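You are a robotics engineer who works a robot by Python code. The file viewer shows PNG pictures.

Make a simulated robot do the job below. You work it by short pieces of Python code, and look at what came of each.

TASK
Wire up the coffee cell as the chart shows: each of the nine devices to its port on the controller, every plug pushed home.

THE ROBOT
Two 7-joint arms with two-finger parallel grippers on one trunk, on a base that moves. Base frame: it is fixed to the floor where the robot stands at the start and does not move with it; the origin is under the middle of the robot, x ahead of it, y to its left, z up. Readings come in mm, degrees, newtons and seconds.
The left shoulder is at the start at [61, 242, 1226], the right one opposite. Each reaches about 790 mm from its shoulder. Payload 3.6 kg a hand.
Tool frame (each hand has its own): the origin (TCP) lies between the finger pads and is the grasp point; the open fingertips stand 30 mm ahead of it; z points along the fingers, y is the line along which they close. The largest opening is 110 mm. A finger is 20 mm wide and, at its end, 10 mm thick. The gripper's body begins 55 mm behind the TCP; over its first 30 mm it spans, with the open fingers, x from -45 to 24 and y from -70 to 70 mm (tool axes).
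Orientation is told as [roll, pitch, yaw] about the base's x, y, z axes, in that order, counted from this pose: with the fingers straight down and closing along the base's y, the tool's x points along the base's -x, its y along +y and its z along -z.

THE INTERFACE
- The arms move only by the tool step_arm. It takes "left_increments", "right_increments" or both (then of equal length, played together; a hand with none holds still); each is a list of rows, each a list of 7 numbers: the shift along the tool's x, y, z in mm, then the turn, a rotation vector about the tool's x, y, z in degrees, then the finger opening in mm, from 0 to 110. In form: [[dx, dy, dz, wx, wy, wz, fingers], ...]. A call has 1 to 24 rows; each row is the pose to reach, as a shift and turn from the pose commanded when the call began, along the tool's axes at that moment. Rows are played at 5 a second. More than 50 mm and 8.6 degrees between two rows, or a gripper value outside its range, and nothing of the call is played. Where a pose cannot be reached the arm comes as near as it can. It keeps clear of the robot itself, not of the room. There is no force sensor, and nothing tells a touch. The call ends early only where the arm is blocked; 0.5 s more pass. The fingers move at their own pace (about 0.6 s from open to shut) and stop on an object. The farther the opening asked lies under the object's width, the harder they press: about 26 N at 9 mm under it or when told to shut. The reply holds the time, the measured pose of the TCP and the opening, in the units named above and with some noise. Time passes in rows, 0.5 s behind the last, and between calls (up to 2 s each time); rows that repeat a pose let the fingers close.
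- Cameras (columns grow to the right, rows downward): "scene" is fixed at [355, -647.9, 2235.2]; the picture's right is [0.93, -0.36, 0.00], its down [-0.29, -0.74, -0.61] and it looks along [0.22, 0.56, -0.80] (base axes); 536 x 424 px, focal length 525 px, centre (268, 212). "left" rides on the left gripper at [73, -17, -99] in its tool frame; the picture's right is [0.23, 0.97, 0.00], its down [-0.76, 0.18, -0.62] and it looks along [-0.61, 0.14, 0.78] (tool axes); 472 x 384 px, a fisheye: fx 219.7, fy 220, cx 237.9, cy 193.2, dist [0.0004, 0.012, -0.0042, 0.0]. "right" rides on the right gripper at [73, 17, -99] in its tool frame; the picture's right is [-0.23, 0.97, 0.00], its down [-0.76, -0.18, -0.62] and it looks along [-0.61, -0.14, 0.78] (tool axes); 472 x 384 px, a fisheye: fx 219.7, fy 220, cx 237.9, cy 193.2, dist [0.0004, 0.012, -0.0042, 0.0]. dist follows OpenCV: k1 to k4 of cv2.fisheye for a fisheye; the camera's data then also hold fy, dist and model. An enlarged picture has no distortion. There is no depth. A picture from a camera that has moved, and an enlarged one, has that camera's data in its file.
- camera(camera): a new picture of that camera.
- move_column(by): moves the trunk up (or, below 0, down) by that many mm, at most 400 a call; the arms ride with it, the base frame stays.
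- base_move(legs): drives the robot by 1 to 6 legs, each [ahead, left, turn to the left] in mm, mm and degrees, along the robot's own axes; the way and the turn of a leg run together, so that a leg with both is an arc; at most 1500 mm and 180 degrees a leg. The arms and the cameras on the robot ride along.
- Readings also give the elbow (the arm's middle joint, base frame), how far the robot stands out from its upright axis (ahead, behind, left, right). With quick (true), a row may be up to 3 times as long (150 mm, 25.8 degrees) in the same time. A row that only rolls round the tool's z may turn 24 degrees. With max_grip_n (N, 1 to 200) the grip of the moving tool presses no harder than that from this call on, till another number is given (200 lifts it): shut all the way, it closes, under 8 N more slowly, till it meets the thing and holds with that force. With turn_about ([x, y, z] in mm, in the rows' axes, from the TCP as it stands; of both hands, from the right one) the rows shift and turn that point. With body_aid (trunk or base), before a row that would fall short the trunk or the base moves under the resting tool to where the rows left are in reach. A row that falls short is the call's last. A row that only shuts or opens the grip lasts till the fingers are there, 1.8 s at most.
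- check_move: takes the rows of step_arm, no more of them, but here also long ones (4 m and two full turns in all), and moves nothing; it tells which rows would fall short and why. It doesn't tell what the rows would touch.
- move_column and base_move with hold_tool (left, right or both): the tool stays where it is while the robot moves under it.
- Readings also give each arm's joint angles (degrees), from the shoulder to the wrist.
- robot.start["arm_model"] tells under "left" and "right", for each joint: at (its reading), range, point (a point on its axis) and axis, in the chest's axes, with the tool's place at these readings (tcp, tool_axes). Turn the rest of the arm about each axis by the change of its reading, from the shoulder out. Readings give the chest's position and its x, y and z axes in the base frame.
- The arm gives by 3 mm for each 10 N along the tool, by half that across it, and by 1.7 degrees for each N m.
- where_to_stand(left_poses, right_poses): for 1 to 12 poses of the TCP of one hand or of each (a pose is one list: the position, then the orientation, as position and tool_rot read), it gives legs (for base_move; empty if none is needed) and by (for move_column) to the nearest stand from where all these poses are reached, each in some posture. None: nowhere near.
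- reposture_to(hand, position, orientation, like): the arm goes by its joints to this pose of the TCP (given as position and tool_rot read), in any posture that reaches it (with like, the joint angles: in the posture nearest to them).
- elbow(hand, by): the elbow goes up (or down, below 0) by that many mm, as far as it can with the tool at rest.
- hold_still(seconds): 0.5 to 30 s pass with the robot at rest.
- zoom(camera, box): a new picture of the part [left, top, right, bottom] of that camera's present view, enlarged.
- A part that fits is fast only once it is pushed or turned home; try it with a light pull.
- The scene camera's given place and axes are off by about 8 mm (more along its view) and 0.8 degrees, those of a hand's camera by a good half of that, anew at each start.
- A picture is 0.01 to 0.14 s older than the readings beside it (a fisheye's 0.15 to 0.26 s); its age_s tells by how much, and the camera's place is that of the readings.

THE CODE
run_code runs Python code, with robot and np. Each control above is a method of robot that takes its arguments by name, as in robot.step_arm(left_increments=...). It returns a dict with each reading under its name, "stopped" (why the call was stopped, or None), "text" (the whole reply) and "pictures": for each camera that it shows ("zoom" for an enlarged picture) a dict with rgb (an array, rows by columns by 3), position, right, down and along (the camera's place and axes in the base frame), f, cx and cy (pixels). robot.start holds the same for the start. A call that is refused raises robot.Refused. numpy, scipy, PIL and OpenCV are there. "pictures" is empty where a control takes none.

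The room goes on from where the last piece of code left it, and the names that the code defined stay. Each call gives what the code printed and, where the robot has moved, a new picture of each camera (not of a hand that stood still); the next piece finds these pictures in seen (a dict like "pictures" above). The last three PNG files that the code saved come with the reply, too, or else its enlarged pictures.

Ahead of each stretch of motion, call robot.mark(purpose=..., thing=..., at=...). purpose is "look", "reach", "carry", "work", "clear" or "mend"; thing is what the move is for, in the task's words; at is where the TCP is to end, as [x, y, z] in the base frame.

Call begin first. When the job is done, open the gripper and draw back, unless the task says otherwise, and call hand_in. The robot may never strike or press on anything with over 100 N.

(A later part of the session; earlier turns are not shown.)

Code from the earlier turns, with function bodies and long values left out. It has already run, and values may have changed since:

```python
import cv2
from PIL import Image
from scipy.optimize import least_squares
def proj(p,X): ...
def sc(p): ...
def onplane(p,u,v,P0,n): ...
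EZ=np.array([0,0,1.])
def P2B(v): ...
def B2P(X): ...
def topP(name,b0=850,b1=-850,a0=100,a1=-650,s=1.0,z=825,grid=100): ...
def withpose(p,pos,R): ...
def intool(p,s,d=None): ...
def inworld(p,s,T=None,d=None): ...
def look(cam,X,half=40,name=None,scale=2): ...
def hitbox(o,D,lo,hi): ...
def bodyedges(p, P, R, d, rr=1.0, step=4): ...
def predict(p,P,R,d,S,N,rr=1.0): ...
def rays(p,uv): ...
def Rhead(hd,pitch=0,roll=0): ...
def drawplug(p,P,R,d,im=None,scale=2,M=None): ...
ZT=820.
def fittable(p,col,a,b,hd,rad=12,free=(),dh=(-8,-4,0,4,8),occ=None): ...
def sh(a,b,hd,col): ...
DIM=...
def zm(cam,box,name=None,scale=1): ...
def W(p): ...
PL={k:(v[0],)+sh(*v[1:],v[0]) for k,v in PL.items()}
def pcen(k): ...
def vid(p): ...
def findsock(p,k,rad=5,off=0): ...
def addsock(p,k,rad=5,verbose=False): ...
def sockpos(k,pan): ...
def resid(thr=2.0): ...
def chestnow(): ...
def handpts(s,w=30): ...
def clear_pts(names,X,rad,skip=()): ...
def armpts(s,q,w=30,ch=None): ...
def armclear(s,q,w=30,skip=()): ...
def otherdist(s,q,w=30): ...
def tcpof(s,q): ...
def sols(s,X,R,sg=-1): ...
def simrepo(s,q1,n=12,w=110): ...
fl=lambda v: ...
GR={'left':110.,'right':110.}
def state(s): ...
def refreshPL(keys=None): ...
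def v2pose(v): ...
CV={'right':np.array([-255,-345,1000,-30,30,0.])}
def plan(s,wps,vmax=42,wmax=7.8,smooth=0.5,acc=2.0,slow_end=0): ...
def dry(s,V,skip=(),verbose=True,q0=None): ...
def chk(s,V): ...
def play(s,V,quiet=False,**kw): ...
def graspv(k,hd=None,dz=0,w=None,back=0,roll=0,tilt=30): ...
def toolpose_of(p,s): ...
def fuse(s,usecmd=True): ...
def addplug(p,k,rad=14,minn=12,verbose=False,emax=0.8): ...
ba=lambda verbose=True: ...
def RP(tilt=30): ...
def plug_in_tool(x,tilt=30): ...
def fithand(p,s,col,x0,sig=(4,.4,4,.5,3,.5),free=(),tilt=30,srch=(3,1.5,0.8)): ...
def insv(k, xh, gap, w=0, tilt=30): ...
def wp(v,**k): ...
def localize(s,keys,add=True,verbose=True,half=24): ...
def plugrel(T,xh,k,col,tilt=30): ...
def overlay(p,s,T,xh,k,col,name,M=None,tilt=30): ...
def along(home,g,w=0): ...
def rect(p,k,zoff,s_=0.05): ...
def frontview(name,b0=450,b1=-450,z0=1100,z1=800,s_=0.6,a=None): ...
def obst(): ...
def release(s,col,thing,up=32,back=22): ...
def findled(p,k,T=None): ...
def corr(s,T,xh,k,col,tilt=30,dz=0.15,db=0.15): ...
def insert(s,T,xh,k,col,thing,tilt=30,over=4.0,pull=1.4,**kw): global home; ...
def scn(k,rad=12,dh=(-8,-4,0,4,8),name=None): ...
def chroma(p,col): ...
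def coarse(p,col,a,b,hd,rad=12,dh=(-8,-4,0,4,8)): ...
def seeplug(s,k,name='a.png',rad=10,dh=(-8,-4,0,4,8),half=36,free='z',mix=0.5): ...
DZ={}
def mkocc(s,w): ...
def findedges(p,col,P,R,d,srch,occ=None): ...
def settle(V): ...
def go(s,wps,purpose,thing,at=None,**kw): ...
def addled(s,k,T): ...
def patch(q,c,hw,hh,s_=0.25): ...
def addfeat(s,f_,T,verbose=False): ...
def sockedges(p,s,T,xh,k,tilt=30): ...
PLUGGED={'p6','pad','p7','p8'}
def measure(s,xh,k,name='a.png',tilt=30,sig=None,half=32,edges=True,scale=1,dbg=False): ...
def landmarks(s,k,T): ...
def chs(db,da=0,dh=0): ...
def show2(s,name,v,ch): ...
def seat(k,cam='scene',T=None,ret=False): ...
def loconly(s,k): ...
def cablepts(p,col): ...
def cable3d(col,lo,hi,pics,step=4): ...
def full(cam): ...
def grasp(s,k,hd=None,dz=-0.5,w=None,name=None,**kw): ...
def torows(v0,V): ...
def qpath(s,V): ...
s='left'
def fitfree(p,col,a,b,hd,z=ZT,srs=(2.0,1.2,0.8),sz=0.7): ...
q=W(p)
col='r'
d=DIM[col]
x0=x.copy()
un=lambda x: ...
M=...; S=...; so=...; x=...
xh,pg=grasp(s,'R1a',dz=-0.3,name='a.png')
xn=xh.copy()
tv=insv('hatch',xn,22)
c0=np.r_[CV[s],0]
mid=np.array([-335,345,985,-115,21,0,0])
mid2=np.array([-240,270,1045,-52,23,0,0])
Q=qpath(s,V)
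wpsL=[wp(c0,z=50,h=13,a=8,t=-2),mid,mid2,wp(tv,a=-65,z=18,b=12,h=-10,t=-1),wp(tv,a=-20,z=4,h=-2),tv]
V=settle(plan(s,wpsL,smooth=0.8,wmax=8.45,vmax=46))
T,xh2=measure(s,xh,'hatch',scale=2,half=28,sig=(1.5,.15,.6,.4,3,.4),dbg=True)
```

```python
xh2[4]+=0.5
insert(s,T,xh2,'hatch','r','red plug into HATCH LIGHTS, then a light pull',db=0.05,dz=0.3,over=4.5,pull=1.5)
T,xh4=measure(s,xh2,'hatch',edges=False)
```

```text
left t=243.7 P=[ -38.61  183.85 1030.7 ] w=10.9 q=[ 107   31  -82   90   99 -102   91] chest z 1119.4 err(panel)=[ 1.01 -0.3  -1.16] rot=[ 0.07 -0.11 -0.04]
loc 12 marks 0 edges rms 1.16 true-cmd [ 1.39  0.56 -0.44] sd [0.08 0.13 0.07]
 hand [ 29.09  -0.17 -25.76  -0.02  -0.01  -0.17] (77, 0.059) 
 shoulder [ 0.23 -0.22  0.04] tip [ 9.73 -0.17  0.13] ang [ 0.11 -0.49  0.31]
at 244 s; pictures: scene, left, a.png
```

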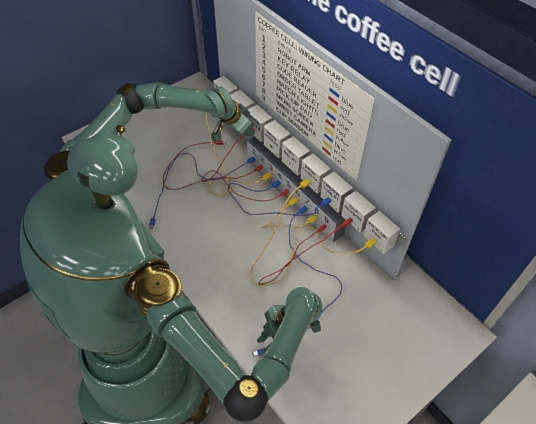

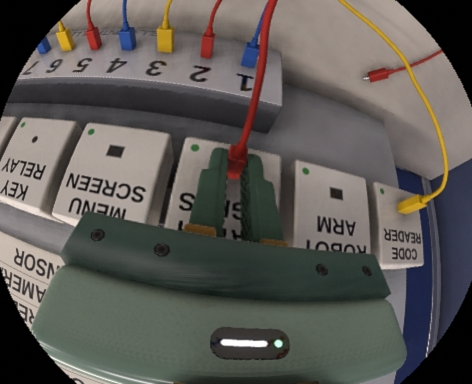

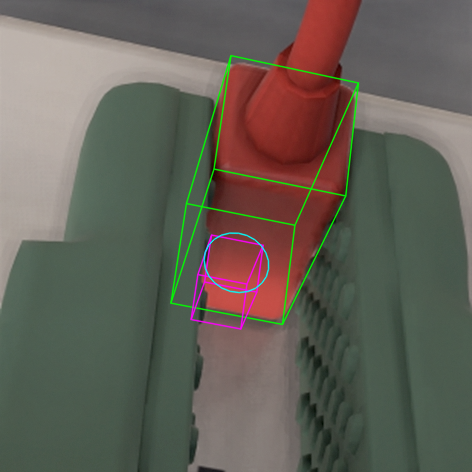

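```python
PLUGGED.add('hatch')
release(s,'r','red plug at HATCH LIGHTS'); fuse(s)
print(seeplug(s,'R0i',half=30,name='b.png',mix=0))
YC=np.array([[-40,369,1006],[-65,365,1000],[-105,350,970],[-150,310,900],[-165,260,860]],float)
p0=robot.camera(camera=s)['pictures'][s]; q=inworld(p0,s); im=cv2.resize(p0['rgb'],None,fx=2,fy=2,interpolation=cv2.INTER_CUBIC)
for u in proj(q,P2B(YC)): cv2.circle(im,(int(u[0]*2),int(u[1]*2)),4,(0,255,0),-1)
Image.fromarray(im).save('a.png')
ps=look('scene',P2B([-130,250,880]),70); im=cv2.resize(ps['rgb'],None,fx=2,fy=2,interpolation=cv2.INTER_CUBIC)
for u in proj(sc(ps),P2B(YC)): cv2.circle(im,(int(u[0]*2),int(u[1]*2)),4,(0,255,0),-1)
Image.fromarray(im).save('c.png')
```

```text
R0i [-27.85 351.66 -39.64 817.37] (58, 0.23633690994888337) 76 -> [-29.73 349.36]
('r', np.float64(-29.734890247094036), np.float64(349.356562836157), np.float64(-39.635367664541384))
at 245 s; pictures: scene, left, b.png, a.png, c.png
```

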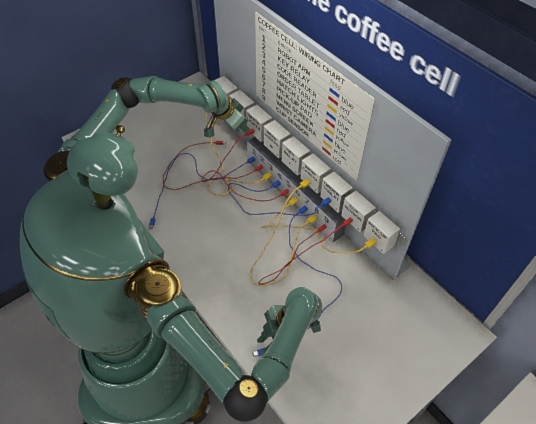

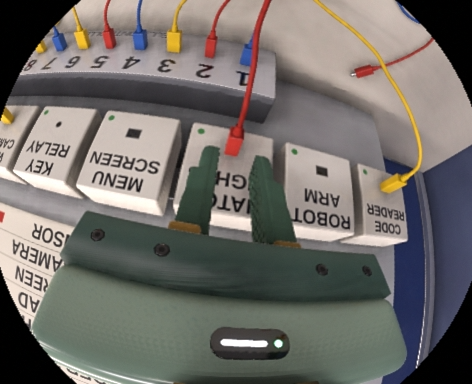

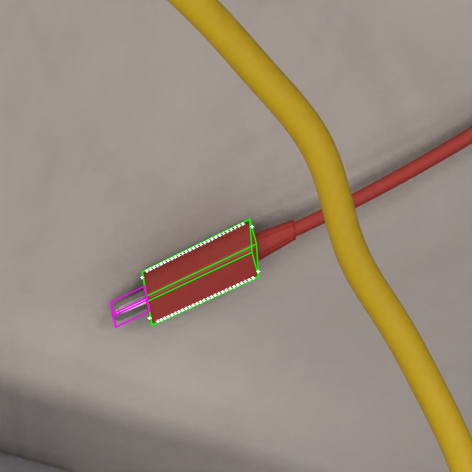

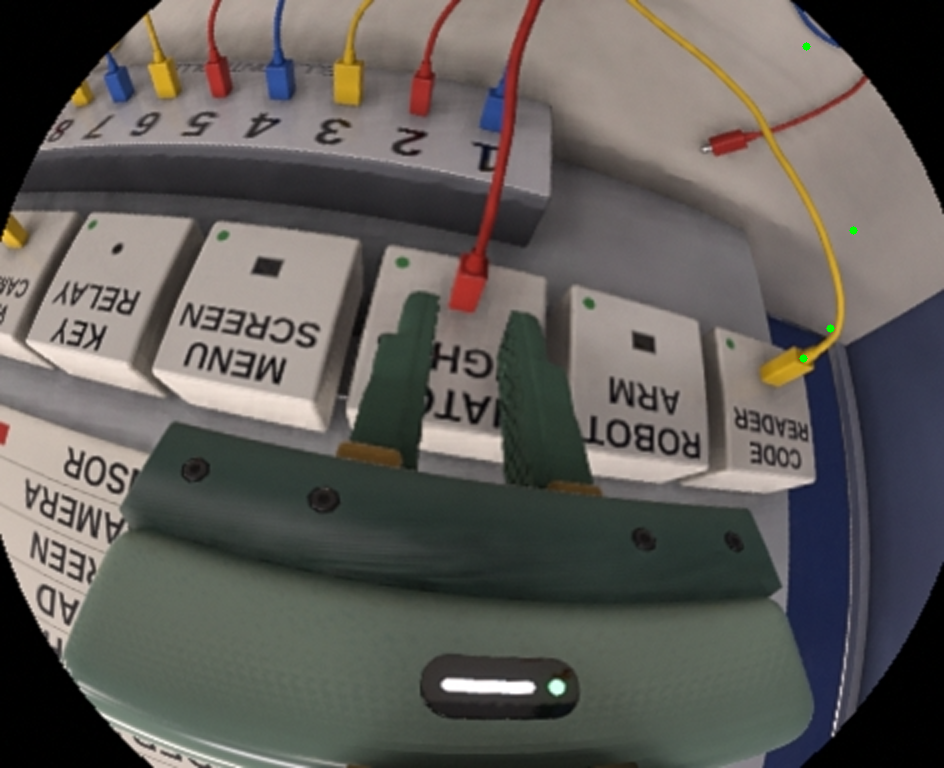

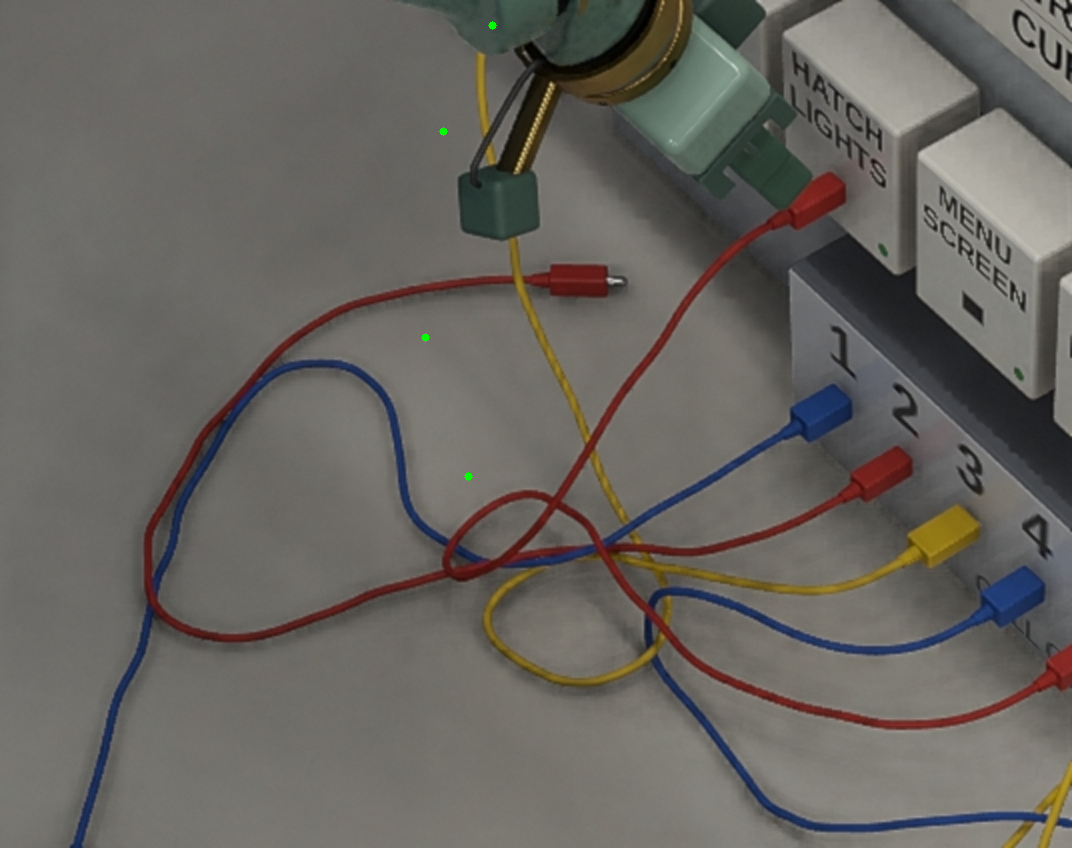

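```python
def tri_curve(q,ptsL,qs,poly):
    poly=np.array(poly,float)/2; dense=np.concatenate([np.linspace(poly[i],poly[i+1],30) for i in range(len(poly)-1)]); out=[]
    for u,v in ptsL:
        P0=q['position']; P1=onplane(q,u/2,v/2,[0,0,ZT],EZ); dirn=(P1-P0)/np.linalg.norm(P1-P0)
        ts=np.linspace(60,min(np.linalg.norm(P1-P0),420),300); PP=P0+ts[:,None]*dirn; uv=proj(qs,PP)
        dd=np.linalg.norm(uv[:,None]-dense[None],axis=2).min(1); i=dd.argmin(); out.append(np.r_[B2P(PP[i]),dd[i]])
    return np.array(out)
Y=tri_curve(q,[(842,305),(835,255),(815,210),(790,165),(760,115),(725,75),(680,38),(635,3)],sc(ps),[(490,10),(482,55),(482,100),(490,150),(513,245),(517,280),(540,340),(570,400),(595,460),(625,525),(655,570)])
print(Y.round(0))
Rr=tri_curve(q,[(488,220),(500,160),(510,100),(518,50),(533,3)],sc(ps),[(785,218),(730,255),(685,305),(655,350),(615,405),(585,455),(555,505),(510,555),(465,578)])
print(Rr.round(0))
print(scn('R0i'))
```

```text
[[ -98.  323. 1017.    0.]
 [-125.  277. 1029.    0.]
 [-133.  259. 1028.    0.]
 [-132.  258. 1009.    1.]
 [-140.  240. 1007.    0.]
 [-127.  256.  948.    0.]
 [-123.  246.  917.    0.]
 [-129.  222.  913.    0.]]
[[ -62.  184. 1002.    0.]
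 [ -84.  182.  995.    0.]
 [-102.  180.  985.    0.]
 [-116.  178.  974.    0.]
 [-129.  179.  962.    0.]]
scene R0i [-27.33 349.48 -39.67] (21, 0.4213908999469289) 28 was [-27.  349.9 -38. ]
('r', np.float64(-27.326889905268576), np.float64(349.47590889438925), np.float64(-39.668837995284484))
at 245 s; pictures: 2428_zoom.png
```

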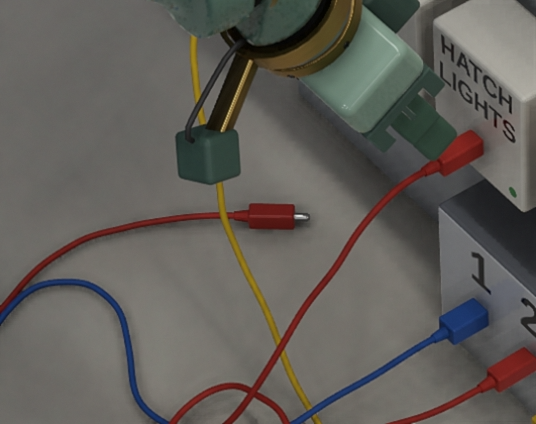

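```python
def shifted(q,dv):
    q2=dict(q); q2['position']=q['position']+(P2B(dv)-P2B([0,0,0])); return q2
now=B2P(toolpose_of(p0,s)[0]); print(now)
views=[(q,np.array([(815,355),(830,345),(842,305),(835,255),(815,210),(790,165),(760,115),(725,75),(680,38),(635,3)])/2.),
 (shifted(q,np.array([-60.5,185.1,1031])-now),np.array([(415,205),(428,193),(429,170),(420,140),(403,105),(385,75),(360,48),(330,20),(303,0)],float)),
 (shifted(q,np.array([-38.3,184.7,1031.4])-now),np.array([(428,200),(443,187),(446,160),(437,128),(421,95),(405,60),(378,32),(342,2)],float)),
 (sc(ps),np.array([(482,55),(482,100),(490,150),(513,245),(517,280),(540,340),(570,400),(595,460),(625,525),(655,570)])/2.)]
from scipy.interpolate import CubicSpline
C0=np.array([[-48,369,1006],[-80,362,988],[-98,340,945],[-105,305,895],[-108,260,855],[-110,205,830]],float)
def curve(x): C=np.r_[C0[:1],x.reshape(-1,3)]; return CubicSpline(np.arange(len(C)),C)(np.linspace(0,len(C)-1,600))
def rs(x):
    Pc=curve(x); r_=[]
    for i,(qq,pts) in enumerate(views):
        uv=proj(qq,P2B(Pc)); r_+=list(np.linalg.norm(uv[None]-pts[:,None],axis=2).min(1)/(1.5 if i in (0,3) else 2.5))
    return np.r_[r_,(x-C0[1:].ravel())/25,(x[-1]-830)/4]
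so=least_squares(rs,C0[1:].ravel(),diff_step=1e-3,loss='soft_l1'); print(so.x.reshape(-1,3).round(0),so.fun[:37].round(1))
YCAB=curve(so.x)[::8]
RCAB=np.array([[-40,185,1006],[-62,184,1002],[-84,182,995],[-102,180,985],[-116,178,974],[-129,179,962],[-150,180,940],[-175,180,910],[-200,185,880]],float)
def handcloud(s,w):
    n,Hp,rad=handpts(s,w); ex=[[xx,y,z] for xx in (-24,0,24) for y in np.linspace(-52,52,7) for z in (-55,-72,-88,-105)]+[[xx,y*(w/2+14),z] for xx in (-10,10) for y in (-1,1) for z in (-40,-20,15)]+[[-45,y,z] for y in (-22,0,22) for z in (-75,-95)]+[[50,-12*(1 if s=='left' else -1),-135]]
    return n+['b']*len(ex),np.r_[Hp,ex],np.r_[rad,np.zeros(len(ex)-1),10]
def cabclear(s,V,cab):
    out=[]
    for v in V:
        n,Hp,rad=handcloud(s,max(v[6],12)); X,R=v2pose(v); P=B2P(X+Hp@R.T); dd=np.linalg.norm(P[:,None]-cab[None],axis=2).min(1)-rad; out.append((round(dd.min()),n[dd.argmin()]))
    return out
PL['R0i']=('r',-28.2,349.5,-39.7)
for hd in (-40,-45,-50,-55):
    g=graspv('R0i',hd=hd); print(hd,g[:3].round(0),cabclear(s,[g,wp(g,z=15)],YCAB)); X,R=v2pose(g); n,Hp,rad=handpts(s,26); print('   ',clear_pts(n,X+Hp@R.T,rad)[:3])
```

```text
[ -61.76  184.68 1063.57]
[[ -82.  354.  991.]
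 [ -93.  333.  944.]
 [-103.  303.  907.]
 [-109.  258.  864.]
 [-118.  186.  829.]] [0.6 0.1 1.  2.1 1.5 1.1 1.9 1.9 0.9 1.4 0.1 0.5 0.7 0.2 0.5 0.4 1.  0.5 0.1 1.2 0.5 0.1 0.1 0.5 1.2 0.3 0.1 1.1 1.1 1.4 2.1 0.2 0.5 1.9 0.6 0.8 0.4]
-40 [-50. 367. 853.] [(12, 'b'), (5, 'b')]
    [(1.3, 'table', 'tip'), (41.2, 'devs', 'box'), (55.5, 'board', 'tip')]
-45 [-49. 368. 853.] [(16, 'b'), (9, 'b')]
    [(1.3, 'table', 'tip'), (38.1, 'devs', 'box'), (54.2, 'board', 'body')]
-50 [-48. 369. 853.] [(20, 'b'), (14, 'b')]
    [(1.3, 'table', 'tip'), (34.9, 'devs', 'box'), (50.0, 'board', 'body')]
-55 [-47. 370. 853.] [(24, 'box'), (17, 'box')]
    [(1.3, 'table', 'tip'), (31.7, 'devs', 'box'), (45.9, 'board', 'body')]
at 245 s; pictures: none, as the robot has not moved
```

```python
hd=-47
g=graspv('R0i',hd=hd); c0=np.r_[CV[s],GR[s]]
u=np.array([np.cos(np.radians(hd)),np.sin(np.radians(hd))])
pre=wp(g,a=-14*u[0],b=-14*u[1],z=20)
wpsL=[wp(c0,a=-70,b=50,z=10,h=-8),np.array([-190,370,1035,-33,30,0,g[6]]),np.array([-165,455,935,hd,30,0,g[6]]),wp(g,a=-55*u[0],b=-55*u[1]+8,z=32),pre]
V=settle(plan(s,wpsL,smooth=0.8,wmax=8.3,vmax=45)); dry(s,V); print(len(V)); Q=qpath(s,V)
for v,c,c2,qq in zip(V,cabclear(s,V,YCAB),cabclear(s,V,RCAB),Q): print(v[:5].round(0),c,c2,qq[5:].round(0))
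print(chk(s,V)['text'])
```

```text
rows 15 ikerr 0.2 margin 25 qend [ 82  57 -74  79 114 -71 -10] other 526 {'devs': (37.0, 'tip', 0), 'table': (21.3, 'tip', 14)}
15
[ -70.  190. 1065.   -0.   31.] (150, 'b') (33, 'tip') [ 111.   34.  -82.   97.  106. -106.   95.    0.]
[ -95.  209. 1068.   -3.   31.] (134, 'tip') (45, 'tip') [ 112.   40.  -81.  104.  108. -107.   93.    0.]
[-125.  238. 1069.   -8.   31.] (113, 'tip') (67, 'tip') [ 111.   48.  -78.  112.  110. -105.   88.    0.]
[-147.  273. 1062.  -15.   30.] (92, 'tip') (93, 'tip') [ 108.   57.  -75.  117.  112. -102.   77.    0.]
[-165.  312. 1051.  -22.   30.] (75, 'tip') (124, 'tip') [103.  66. -71. 119. 114. -97.  61.   0.]
[-178.  349. 1038.  -29.   30.] (72, 'tip') (156, 'tip') [ 98.  74. -68. 119. 117. -92.  44.   0.]
[-182.  382. 1016.  -35.   30.] (77, 'tip') (182, 'tip') [ 94.  80. -68. 116. 119. -87.  27.   0.]
[-177.  411.  986.  -40.   30.] (87, 'tip') (203, 'tip') [ 89.  82. -69. 111. 120. -81.  12.   0.]
[-166.  434.  955.  -44.   30.] (99, 'tip') (223, 'tip') [ 85.  81. -70. 104. 122. -77.  -2.   0.]
[-146.  441.  927.  -46.   30.] (99, 'box') (231, 'tip') [ 83.  77. -71.  97. 121. -75.  -9.   0.]
[-116.  429.  905.  -47.   30.] (70, 'box') (220, 'body') [ 82.  71. -72.  91. 119. -74. -11.   0.]
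[-85. 407. 887. -47.  30.] (41, 'box') (198, 'body') [ 82.  64. -73.  85. 116. -72. -11.   0.]
[-65. 386. 876. -47.  30.] (26, 'b') (180, 'body') [ 82.  59. -73.  81. 114. -72. -10.   0.]
[-59. 380. 874. -47.  30.] (21, 'b') (175, 'body') [ 82.  57. -74.  80. 114. -71. -10.   0.]
[-58. 379. 873. -47.  30.] (20, 'body') (174, 'body') [ 82.  57. -74.  79. 114. -71. -10.   0.]
every row is in reach
at 245 s; pictures: scene
```

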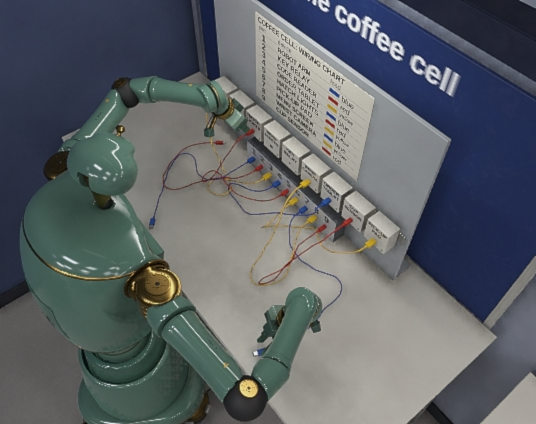

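```python
wpsL=[wp(c0,a=-65,b=55,z=8,h=-8),np.array([-175,365,1030,-33,30,0,g[6]]),np.array([-155,440,935,hd,30,0,g[6]]),wp(g,a=-55*u[0],b=-55*u[1]+6,z=32),pre]
V=settle(plan(s,wpsL,smooth=0.8,wmax=8.3,vmax=45)); print(min(cabclear(s,V[:-3],YCAB)))
go(s,wpsL,'reach','red plug for KEY RELAY',at=g,smooth=0.8)
PL['R0i']=seeplug(s,'R0i',half=32)
```

```text
(40, 'box')
rows 14 ikerr 0.2 margin 27 qend [ 81  57 -72  79 113 -72 -10] other 527 {'devs': (36.6, 'tip', 0), 'table': (21.3, 'tip', 13)}
left t=248.6 P=[-60.03 379.94 871.6 ] w=25.0 q=[ 82  57 -74  79 114 -72 -10] chest z 1117.7 err(panel)=[-1.81  1.23 -1.67] rot=[-0.22  0.13 -0.05]
R0i [-27.9  349.95 -39.71 821.64] (115, 0.5916409978713064) 142 -> [-27.48 349.59]
at 249 s; pictures: scene, left, a.png
```

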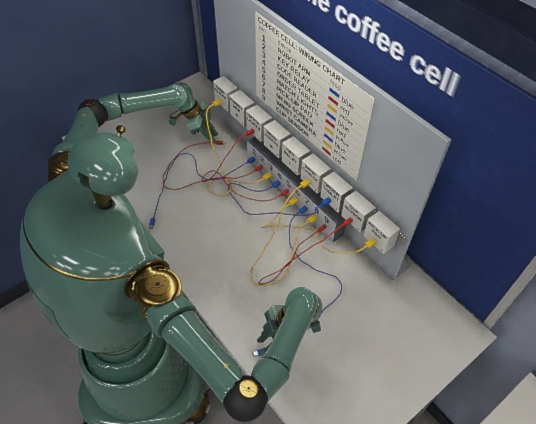

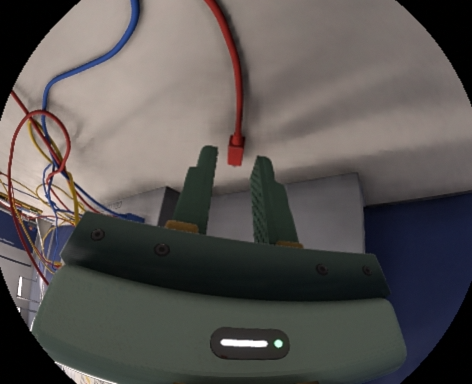

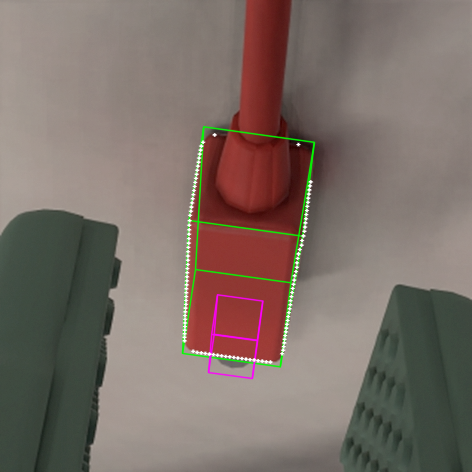

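```python
robot.hold_still(seconds=0.5)
pc=robot.camera(camera=s)['pictures'][s]; print(B2P(toolpose_of(pc,s)[0])-CV[s][:3])
PL['R0i']=seeplug(s,'R0i',half=32,name=None)
xh,pg=grasp(s,'R0i',dz=-0.3,hd=-45,name='a.png')
```

```text
[-1.35  1.25 -1.35]
R0i [-28.37 349.81 -39.77 820.9 ] (116, 0.5562795641226903) 143 -> [-28.43 349.86]
left t=250.5 P=[-47.8  368.91 856.2 ] w=10.8 q=[ 81  54 -74  77 111 -69  -8] chest z 1117.7 err(panel)=[0.03 1.61 1.93] rot=[-0.18  0.21  0.25]
off [-1.35  1.25 -1.35] x0 [ 27.96   0.   -26.16] fit [ 29.35  -0.14 -27.91   0.1   -0.99  -0.16] (71, 0.075)
at 251 s; pictures: scene, left, a.png
```

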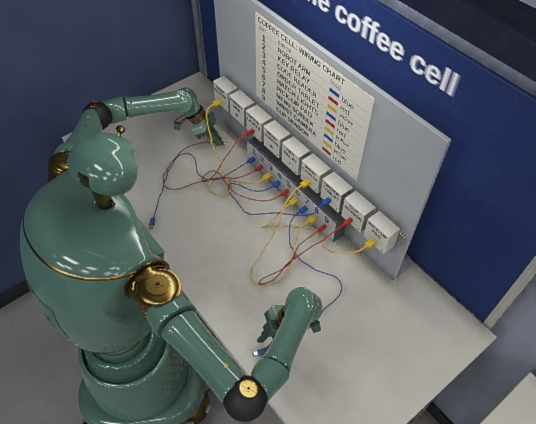

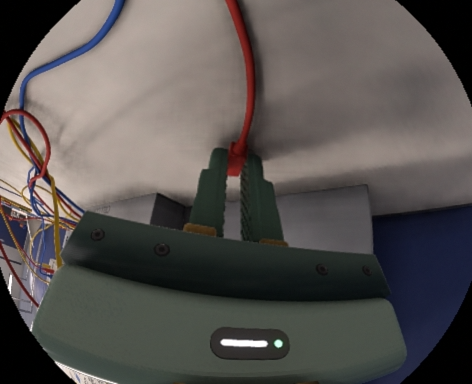

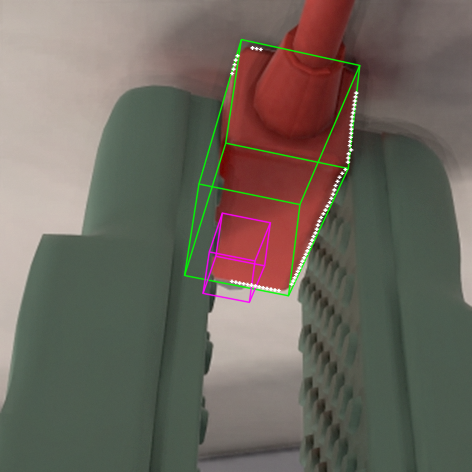

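```python
xn=xh.copy(); xn[3:6]=0
tv=insv('key',xn,22); tv[1]-=1; c0=np.r_[CV[s],0]; print(tv,c0)
wpsL=[wp(c0,a=-30,b=26,z=20),np.array([-150,410,915,-43,30,0,0]),np.array([-225,325,1000,-30,30,0,0]),np.array([-215,160,1058,-14,30,0,0]),wp(tv,a=-70,z=18,b=22,h=-3),wp(tv,a=-22,z=4,b=2),tv]
V=settle(plan(s,wpsL,smooth=0.8,wmax=8.3,vmax=45)); dry(s,V); print(len(V)); Q=qpath(s,V)
for v,c,c2,qq in zip(V,cabclear(s,V,YCAB),cabclear(s,V,RCAB),Q): print(v[:5].round(0),c,c2,qq[5:].round(0))
print(chk(s,V)['text'])
```

```text
[ -60.05    0.08 1033.76    0.14   30.      0.      0.  ] [-47.83 367.3  854.27 -45.    30.     0.     0.  ]
rows 19 ikerr 0.3 margin 10 qend [ 109    2  -84   72  100 -106  103] other 344 {'table': (7.0, 'tip', 0), 'devs': (27.2, 'tip', 18)}
19
[-55. 372. 859. -45.  30.] (19, 'box') (170, 'body') [ 81.  56. -74.  79. 111. -69.  -8.   0.]
[-78. 386. 873. -45.  30.] (26, 'box') (177, 'body') [ 81.  61. -74.  85. 112. -70.  -6.   0.]
[-111.  399.  894.  -44.   30.] (45, 'box') (186, 'body') [ 82.  69. -73.  94. 113. -70.  -3.   0.]
[-144.  399.  916.  -42.   30.] (69, 'box') (191, 'body') [ 83.  75. -73. 104. 112. -71.   3.   0.]
[-171.  384.  940.  -39.   30.] (72, 'tip') (178, 'tip') [ 86.  79. -73. 113. 111. -73.  14.   0.]
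[-194.  359.  965.  -35.   30.] (78, 'tip') (158, 'tip') [ 89.  80. -72. 122. 109. -77.  28.   0.]
[-212.  331.  989.  -31.   30.] (96, 'tip') (139, 'tip') [ 93.  79. -71. 129. 109. -83.  43.   0.]
[-221.  297. 1008.  -27.   30.] (116, 'tip') (120, 'tip') [ 97.  73. -71. 133. 109. -90.  60.   0.]
[-221.  258. 1024.  -23.   30.] (137, 'tip') (101, 'tip') [101.  65. -72. 134. 110. -98.  76.   0.]
[-218.  217. 1038.  -20.   30.] (163, 'tip') (91, 'tip') [ 106.   55.  -75.  133.  112. -104.   90.    0.]
[-213.  177. 1049.  -16.   30.] (189, 'tip') (89, 'tip') [ 111.   46.  -78.  129.  113. -108.  102.    0.]
[-199.  139. 1055.  -12.   30.] (209, 'tip') (90, 'tip') [ 114.   37.  -81.  124.  113. -110.  110.    0.]
[-179.  102. 1055.   -9.   30.] (217, 'tip') (98, 'tip') [ 115.   29.  -83.  116.  112. -111.  113.    0.]
[-156.   66. 1053.   -6.   30.] (226, 'tip') (115, 'tip') [ 115.   21.  -84.  107.  110. -111.  115.    0.]
[-130.   34. 1050.   -4.   30.] (238, 'tip') (137, 'b') [ 114.   13.  -85.   96.  108. -110.  114.    0.]
[ -97.   12. 1042.   -1.   30.] (247, 'tip') (153, 'b') [ 112.    7.  -85.   84.  105. -109.  110.    0.]
[ -69.    3. 1036.   -0.   30.] (253, 'tip') (152, 'body') [ 110.    3.  -84.   75.  101. -107.  105.    0.]
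[ -61.    0. 1034.    0.   30.] (255, 'tip') (152, 'body') [ 109.    2.  -84.   72.  100. -107.  103.    0.]
[ -60.    0. 1034.    0.   30.] (255, 'tip') (152, 'body') [ 109.    2.  -84.   72.  100. -106.  103.    0.]
every row is in reach
at 251 s; pictures: scene
```

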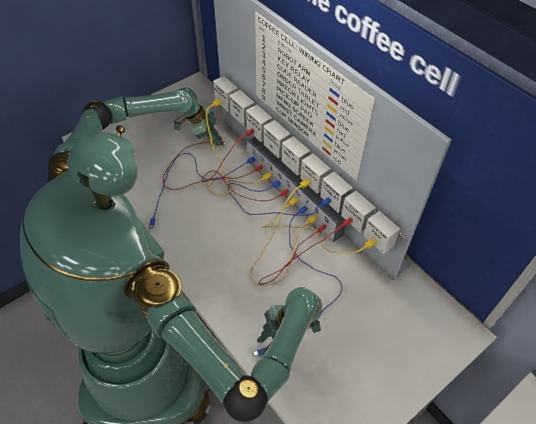

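```python
go(s,wpsL,'carry','red plug to KEY RELAY',smooth=0.8)
robot.hold_still(seconds=0.5)
T,xh2=measure(s,xh,'key',scale=2,half=28,sig=(1.5,.15,.6,.4,3,.4),dbg=True)
topP('b.png',b0=600,b1=-400,a0=50,a1=-550,s=1.0)
```

```text
rows 19 ikerr 0.3 margin 10 qend [ 109    2  -84   72  100 -106  103] other 344 {'table': (7.0, 'tip', 0), 'devs': (27.2, 'tip', 18)}
left t=254.7 P=[ -61.68   -0.82 1032.4 ] w=10.8 q=[ 110    2  -85   72  101 -105  103] chest z 1120.8 err(panel)=[-1.63 -0.9  -1.36] rot=[-0.14  0.17 -0.39]
no edges [-1.87 -0.36 -0.43]
{'menu': [-1.0, 0.4], 'led_hatch': [0.7, 1.1], 'led_menu': [-1.4, 0.5], 'led_key': [-2.1, 0.1], 'led_wrist': [-0.3, 0.3], 'd1': [0.4, -0.8], 'd2': [-0.4, -0.4], 'd3': [-0.5, -0.1], 'd4': [-0.9, -0.5], 'd5': [-0.4, -0.4], 'd6': [-0.6, -0.4], 'd7': [-0.2, -0.2], 'd8': [0.8, 0.0]}
loc 13 marks 26 edges rms 0.64 true-cmd [-1.84  0.04 -0.44] sd [0.14 0.1  0.09]
 hand [ 28.88  -0.27 -27.77  -0.01  -0.75  -0.28] (92, 0.085) 
 shoulder [-24.42  -1.38  -0.42] tip [-14.92  -1.49  -0.33] ang [-0.21 -0.52 -0.67]
at 255 s; pictures: scene, left, a.png, b.png
```

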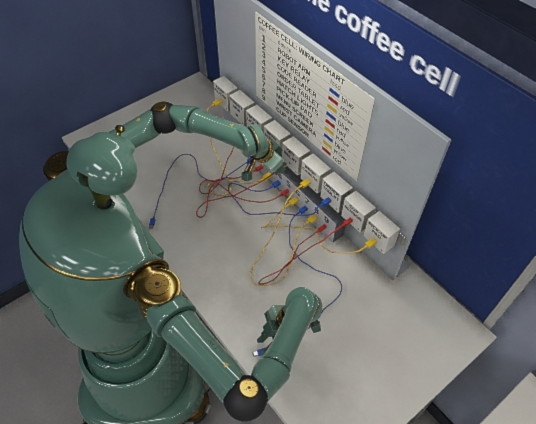

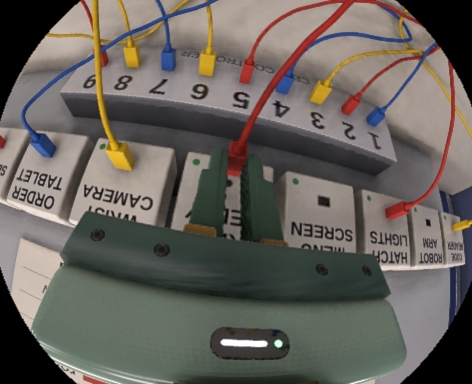

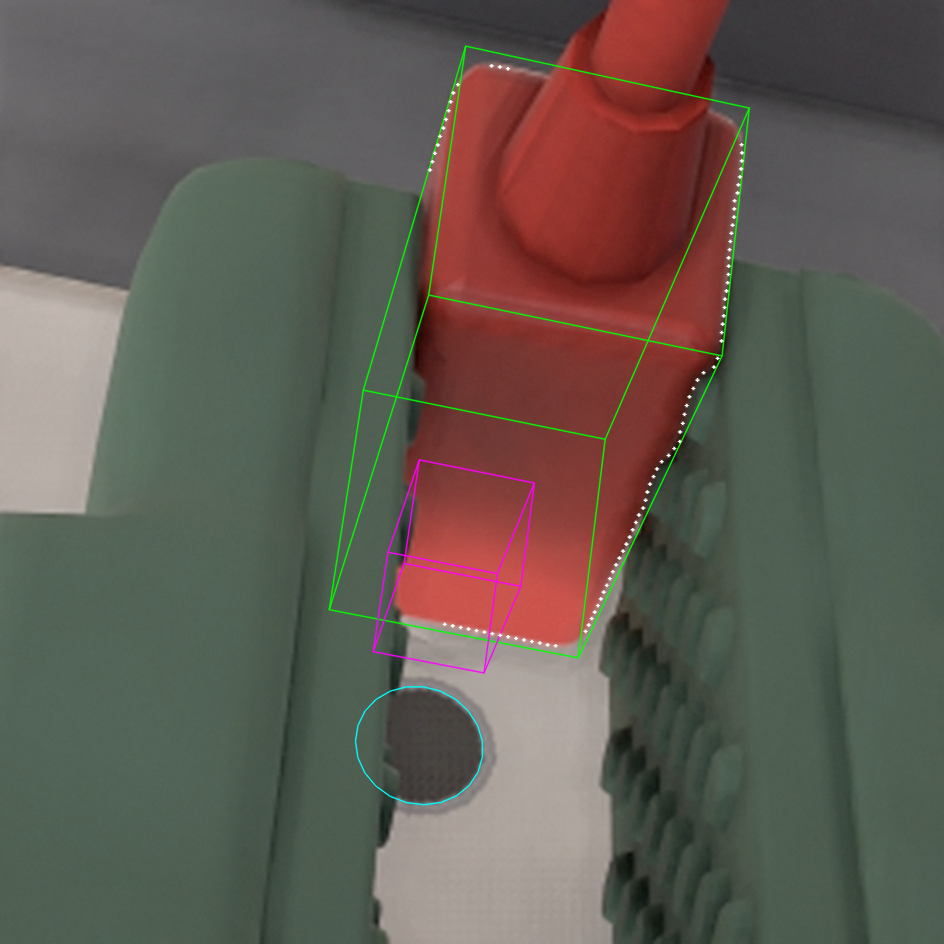

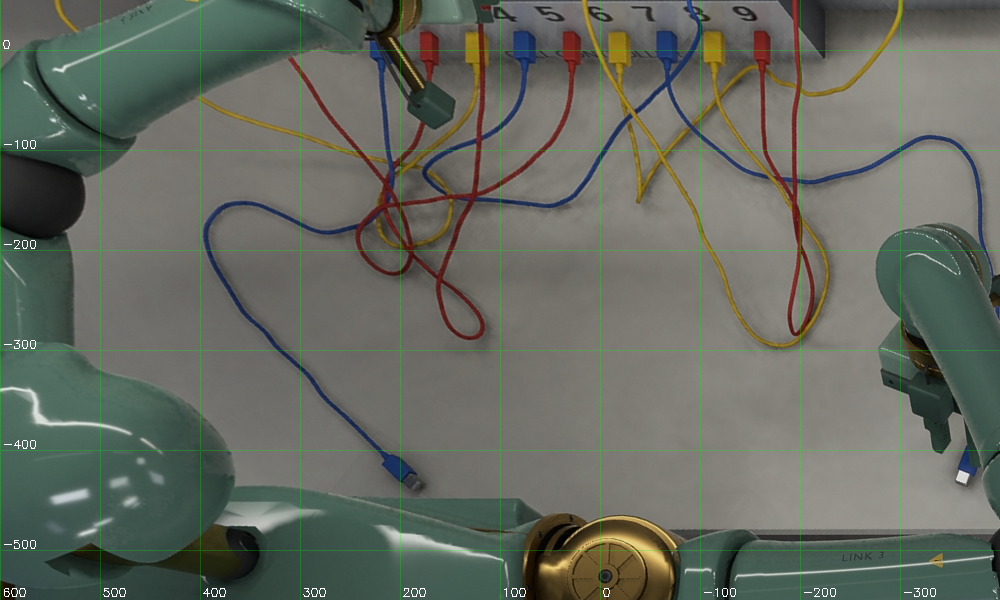

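```python
xh2[4]+=0.6
insert(s,T,xh2,'key','r','red plug into KEY RELAY, then a light pull',db=0.05,dz=0.3,over=4.2,pull=1.7)
T,xh4=measure(s,xh2,'key',edges=False)
print(scn('B1a',name='b.png'))
```

```text
left t=258.1 P=[ -38.11    0.06 1033.6 ] w=10.8 q=[ 109    0  -84   65   99 -103   97] chest z 1120.8 err(panel)=[-0.74 -1.15 -0.84] rot=[-0.17  0.03 -0.21]
loc 14 marks 0 edges rms 0.58 true-cmd [-0.68 -0.6  -0.36] sd [0.14 0.14 0.1 ]
 hand [ 29.38  -0.18 -28.04   0.08  -1.01  -0.14] (83, 0.071) 
 shoulder [-0.04 -0.32  0.1 ] tip [ 9.46 -0.29  0.24] ang [ 0.2  -0.84  0.21]
scene B1a [-428.3   189.88 -133.67] (22, 0.17317250559481148) 34 was [-428.8  190.1 -133.8]
('b', np.float64(-428.29559422058963), np.float64(189.8820018013194), np.float64(-133.671370001804))
at 258 s; pictures: scene, left, a.png, b.png
```

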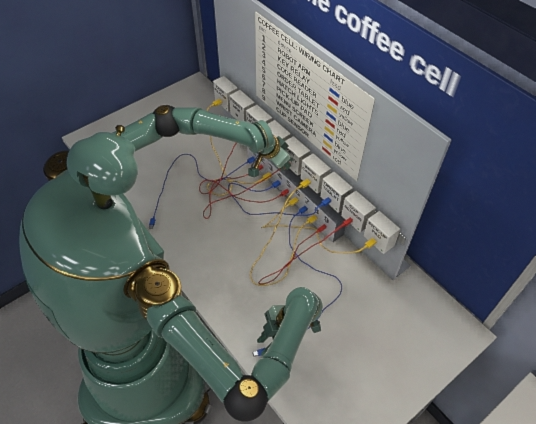

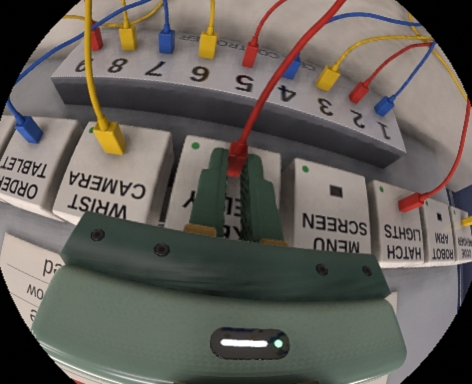

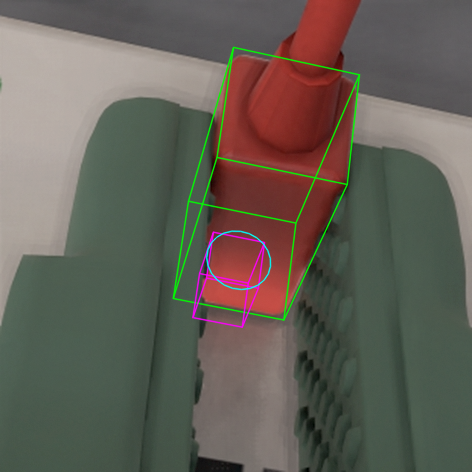

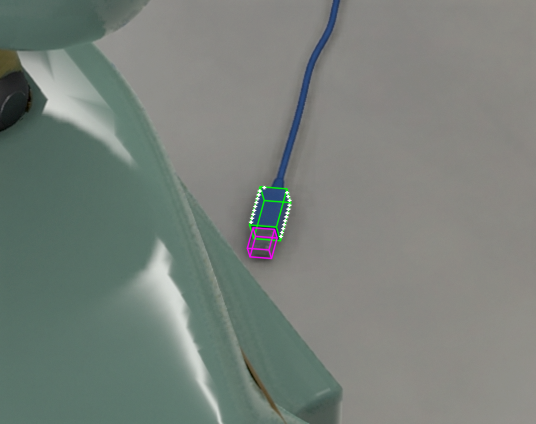

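```python
PLUGGED.add('key')
release(s,'r','red plug at KEY RELAY'); fuse(s)
PL['B1a']=scn('B1a')
g=graspv('B1a'); c0=np.r_[CV[s],GR[s]]; print(g,c0)
mid=np.array([-270,160,1035,-65,24,0,g[6]])
wpsL=[wp(c0,a=-70,b=30,z=10,h=-14),mid,wp(g,z=60,h=10,t=-2,a=8),wp(g,z=28)]
V=settle(plan(s,wpsL,smooth=0.8,wmax=8.3,vmax=45)); dry(s,V); Q=qpath(s,np.r_[V,[g]]); print(Q.round(0)); print(chk(s,np.r_[V,[g]])['text'])
```

```text
scene B1a [-428.29  189.87 -133.61] (22, 0.18092070905012148) 34 was [-428.8  190.1 -133.8]
[-409.01  210.11  853.27 -133.61   30.      0.     28.65] [ -59.37    1.22 1066.44    0.61   30.08    0.15   22.65]
rows 20 ikerr 7.1 margin 2 qend [  60   63  -61  141  128 -100  -30] other 354 {'devs': (35.6, 'tip', 0), 'table': (29.3, 'tip', 19)}
[[ -69.    5. 1068.   -1.   30.  113.    3.  -83.   73.  105. -108.  103.    0.]
 [ -96.   18. 1071.   -7.   30.  113.    9.  -82.   85.  107. -109.  103.    0.]
 [-129.   36. 1072.  -15.   30.  112.   16.  -80.   96.  109. -108.  100.    0.]
 [-154.   55. 1069.  -23.   29.  111.   22.  -78.  105.  110. -107.   94.    0.]
 [-177.   74. 1063.  -31.   28.  108.   27.  -75.  111.  112. -106.   87.    0.]
 [-198.   94. 1056.  -39.   27.  105.   32.  -72.  117.  115. -106.   79.    0.]
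 [-220.  114. 1050.  -47.   26.  103.   37.  -70.  122.  118. -105.   71.    0.]
 [-241.  134. 1043.  -55.   25.  100.   42.  -67.  126.  122. -104.   62.    0.]
 [-262.  151. 1035.  -62.   25.   97.   47.  -64.  130.  125. -104.   53.    0.]
 [-282.  163. 1023.  -70.   25.   93.   50.  -62.  133.  127. -103.   44.    0.]
 [-300.  171. 1007.  -78.   25.   88.   53.  -59.  136.  128. -102.   35.    0.]
 [-318.  178.  991.  -86.   25.   83.   56.  -58.  138.  129. -100.   25.    0.]
 [-335.  185.  974.  -94.   26.   78.   58.  -56.  140.  129.  -99.   15.    0.]
 [-353.  192.  958. -102.   27.   73.   60.  -55.  142.  130.  -99.    6.    0.]
 [-371.  199.  941. -110.   27.   70.   62.  -56.  142.  131.  -99.   -4.    4.]
 [-388.  205.  924. -118.   28.   67.   63.  -58.  142.  132.  -99.  -14.    7.]
 [-401.  209.  904. -126.   29.   64.   64.  -60.  142.  130.  -99.  -23.    5.]
 [-407.  210.  887. -132.   30.   61.   63.  -61.  142.  128.  -99.  -28.    0.]
 [-409.  210.  882. -133.   30.   60.   63.  -61.  142.  128. -100.  -30.    0.]
 [-409.  210.  881. -134.   30.   60.   63.  -61.  141.  128. -100.  -30.    0.]
 [-409.  210.  853. -134.   30.   55.   62.  -62.  140.  122.  -98.  -34.    0.]]
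every row is in reach
at 260 s; pictures: scene, left, 2607_zoom.png
```

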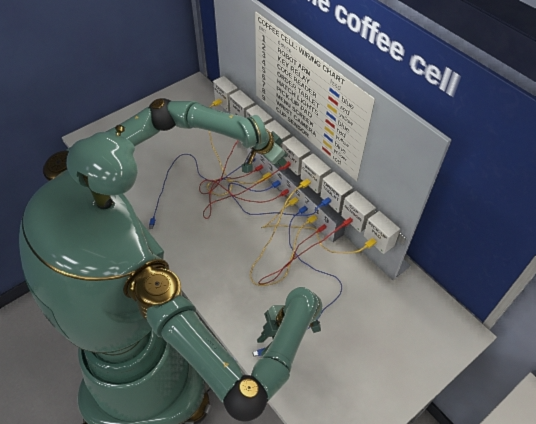

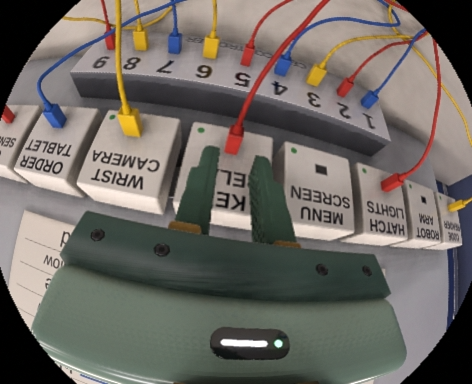

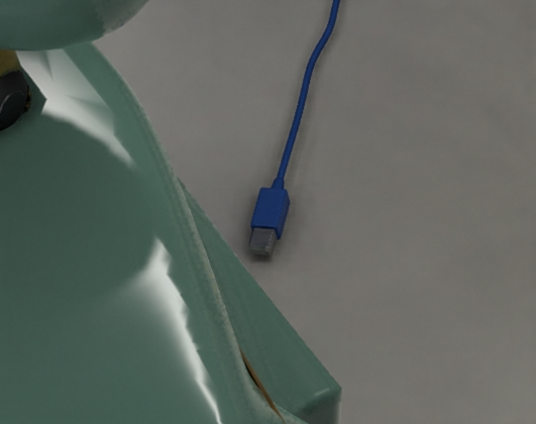

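```python
u=np.array([np.cos(np.radians(g[3])),np.sin(np.radians(g[3]))])
pre=wp(g,a=-12*u[0],b=-12*u[1],z=25)
mid=np.array([-235,150,1030,-65,26,0,g[6]]); mid2=np.array([-335,215,950,-112,29,0,g[6]])
wpsL=[wp(c0,a=-65,b=30,z=10,h=-14),mid,mid2,wp(pre,z=20,h=4,a=20,b=4),pre]
V=settle(plan(s,wpsL,smooth=0.8,wmax=8.3,vmax=45)); dry(s,V); Q=qpath(s,np.r_[V,[g]]); print(Q[:,8].round(1),Q[:,-1].max()); print(min(cabclear(s,V,RCAB)))
assert Q[:,8].max()<141.5
go(s,wpsL,'reach','blue plug for ROBOT ARM',at=g,smooth=0.8)
PL['B1a']=seeplug(s,'B1a',half=32)
```

```text
rows 20 ikerr 0.3 margin 4 qend [  56   63  -56  140  129 -103  -32] other 354 {'devs': (35.0, 'tip', 0), 'table': (26.3, 'tip', 19)}
[ 73.4  84.   95.1 102.9 108.8 113.6 117.7 121.  123.9 126.5 128.8 130.6 132.1 133.3 134.5 135.8 137.6 139.1 139.5 139.6 139.5] 0.2841248344603825
(89, 'tip')
rows 20 ikerr 0.3 margin 4 qend [  56   63  -56  140  129 -103  -32] other 354 {'devs': (35.0, 'tip', 0), 'table': (26.3, 'tip', 19)}
left t=264.1 P=[-400.62  220.36  877.2 ] w=28.0 q=[  56   64  -57  140  129 -102  -32] chest z 1120.8 err(panel)=[ 0.11  1.56 -1.07] rot=[-0.09  0.04  0.21]
B1a [-429.23  188.32 -134.1   818.76] (99, 1.2799066331383921) 150 -> [-428.16  189.69]
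at 264 s; pictures: scene, left, a.png
```

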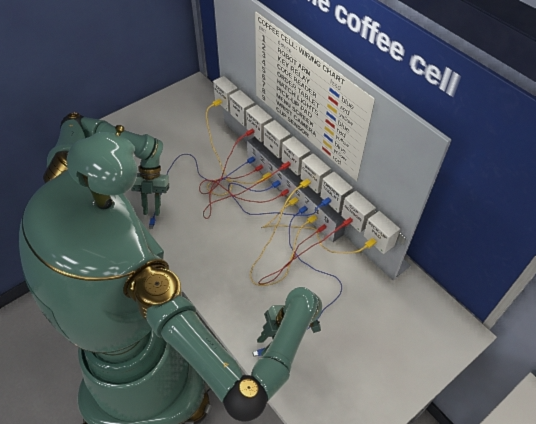

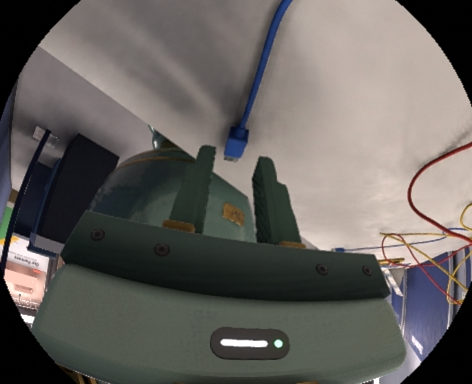

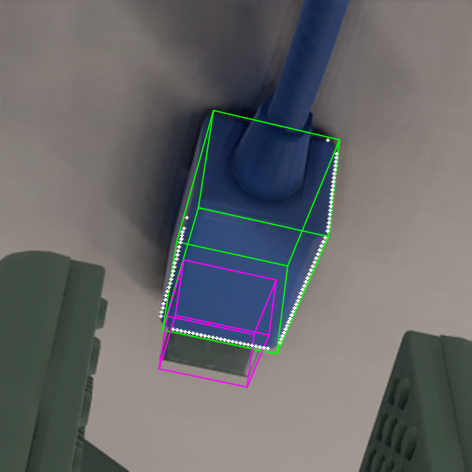

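```python
def refit(s,k,sz=0.5,name='b.png'):
    p=look(s,pcen(k),32); q=W(p); col=PL[k][0]; d=DIM[col]; x=np.r_[PL[k][1:],ZT]; x0=x.copy()
    un=lambda x:(P2B([x[0],x[1],x[3]+d['H']/2]),Rhead(x[2]),d)
    for sr in (16,9,6):
        S,N,M=findedges(q,col,*un(x),sr,None); keep=N[:,0]>-0.7
        if (~keep).any() and (M[keep][:,0].mean()<M[~keep][:,0].mean()): keep=N[:,0]<0.7
        S,N,M=S[keep],N[keep],M[keep]
        so=least_squares(lambda x:np.r_[((predict(q,*un(x),S,N)-M)*N).sum(1)/0.4,(x-x0)/[50,50,50,sz]],x,loss='soft_l1'); x=so.x
    print(x,len(S),np.sqrt(np.mean(so.fun[:len(S)]**2))*0.4)
    Image.fromarray(drawplug(q,*un(x),M=M,scale=2)).save(name); return x
x=refit(s,'B1a',sz=0.3)
pc=robot.camera(camera=s)['pictures'][s]; print(B2P(toolpose_of(pc,s)[0])-CV[s][:3], DIM['b'])
```

```text
[-428.45  189.78 -134.06  819.78] 78 0.25128876598226224
[ 0.49  0.73 -0.29] {'L': 25.45, 'W': 14.65, 'H': 12.75, 'n': 13.5, 'nw': 11.7, 'nh': 8}
at 264 s; pictures: b.png
```

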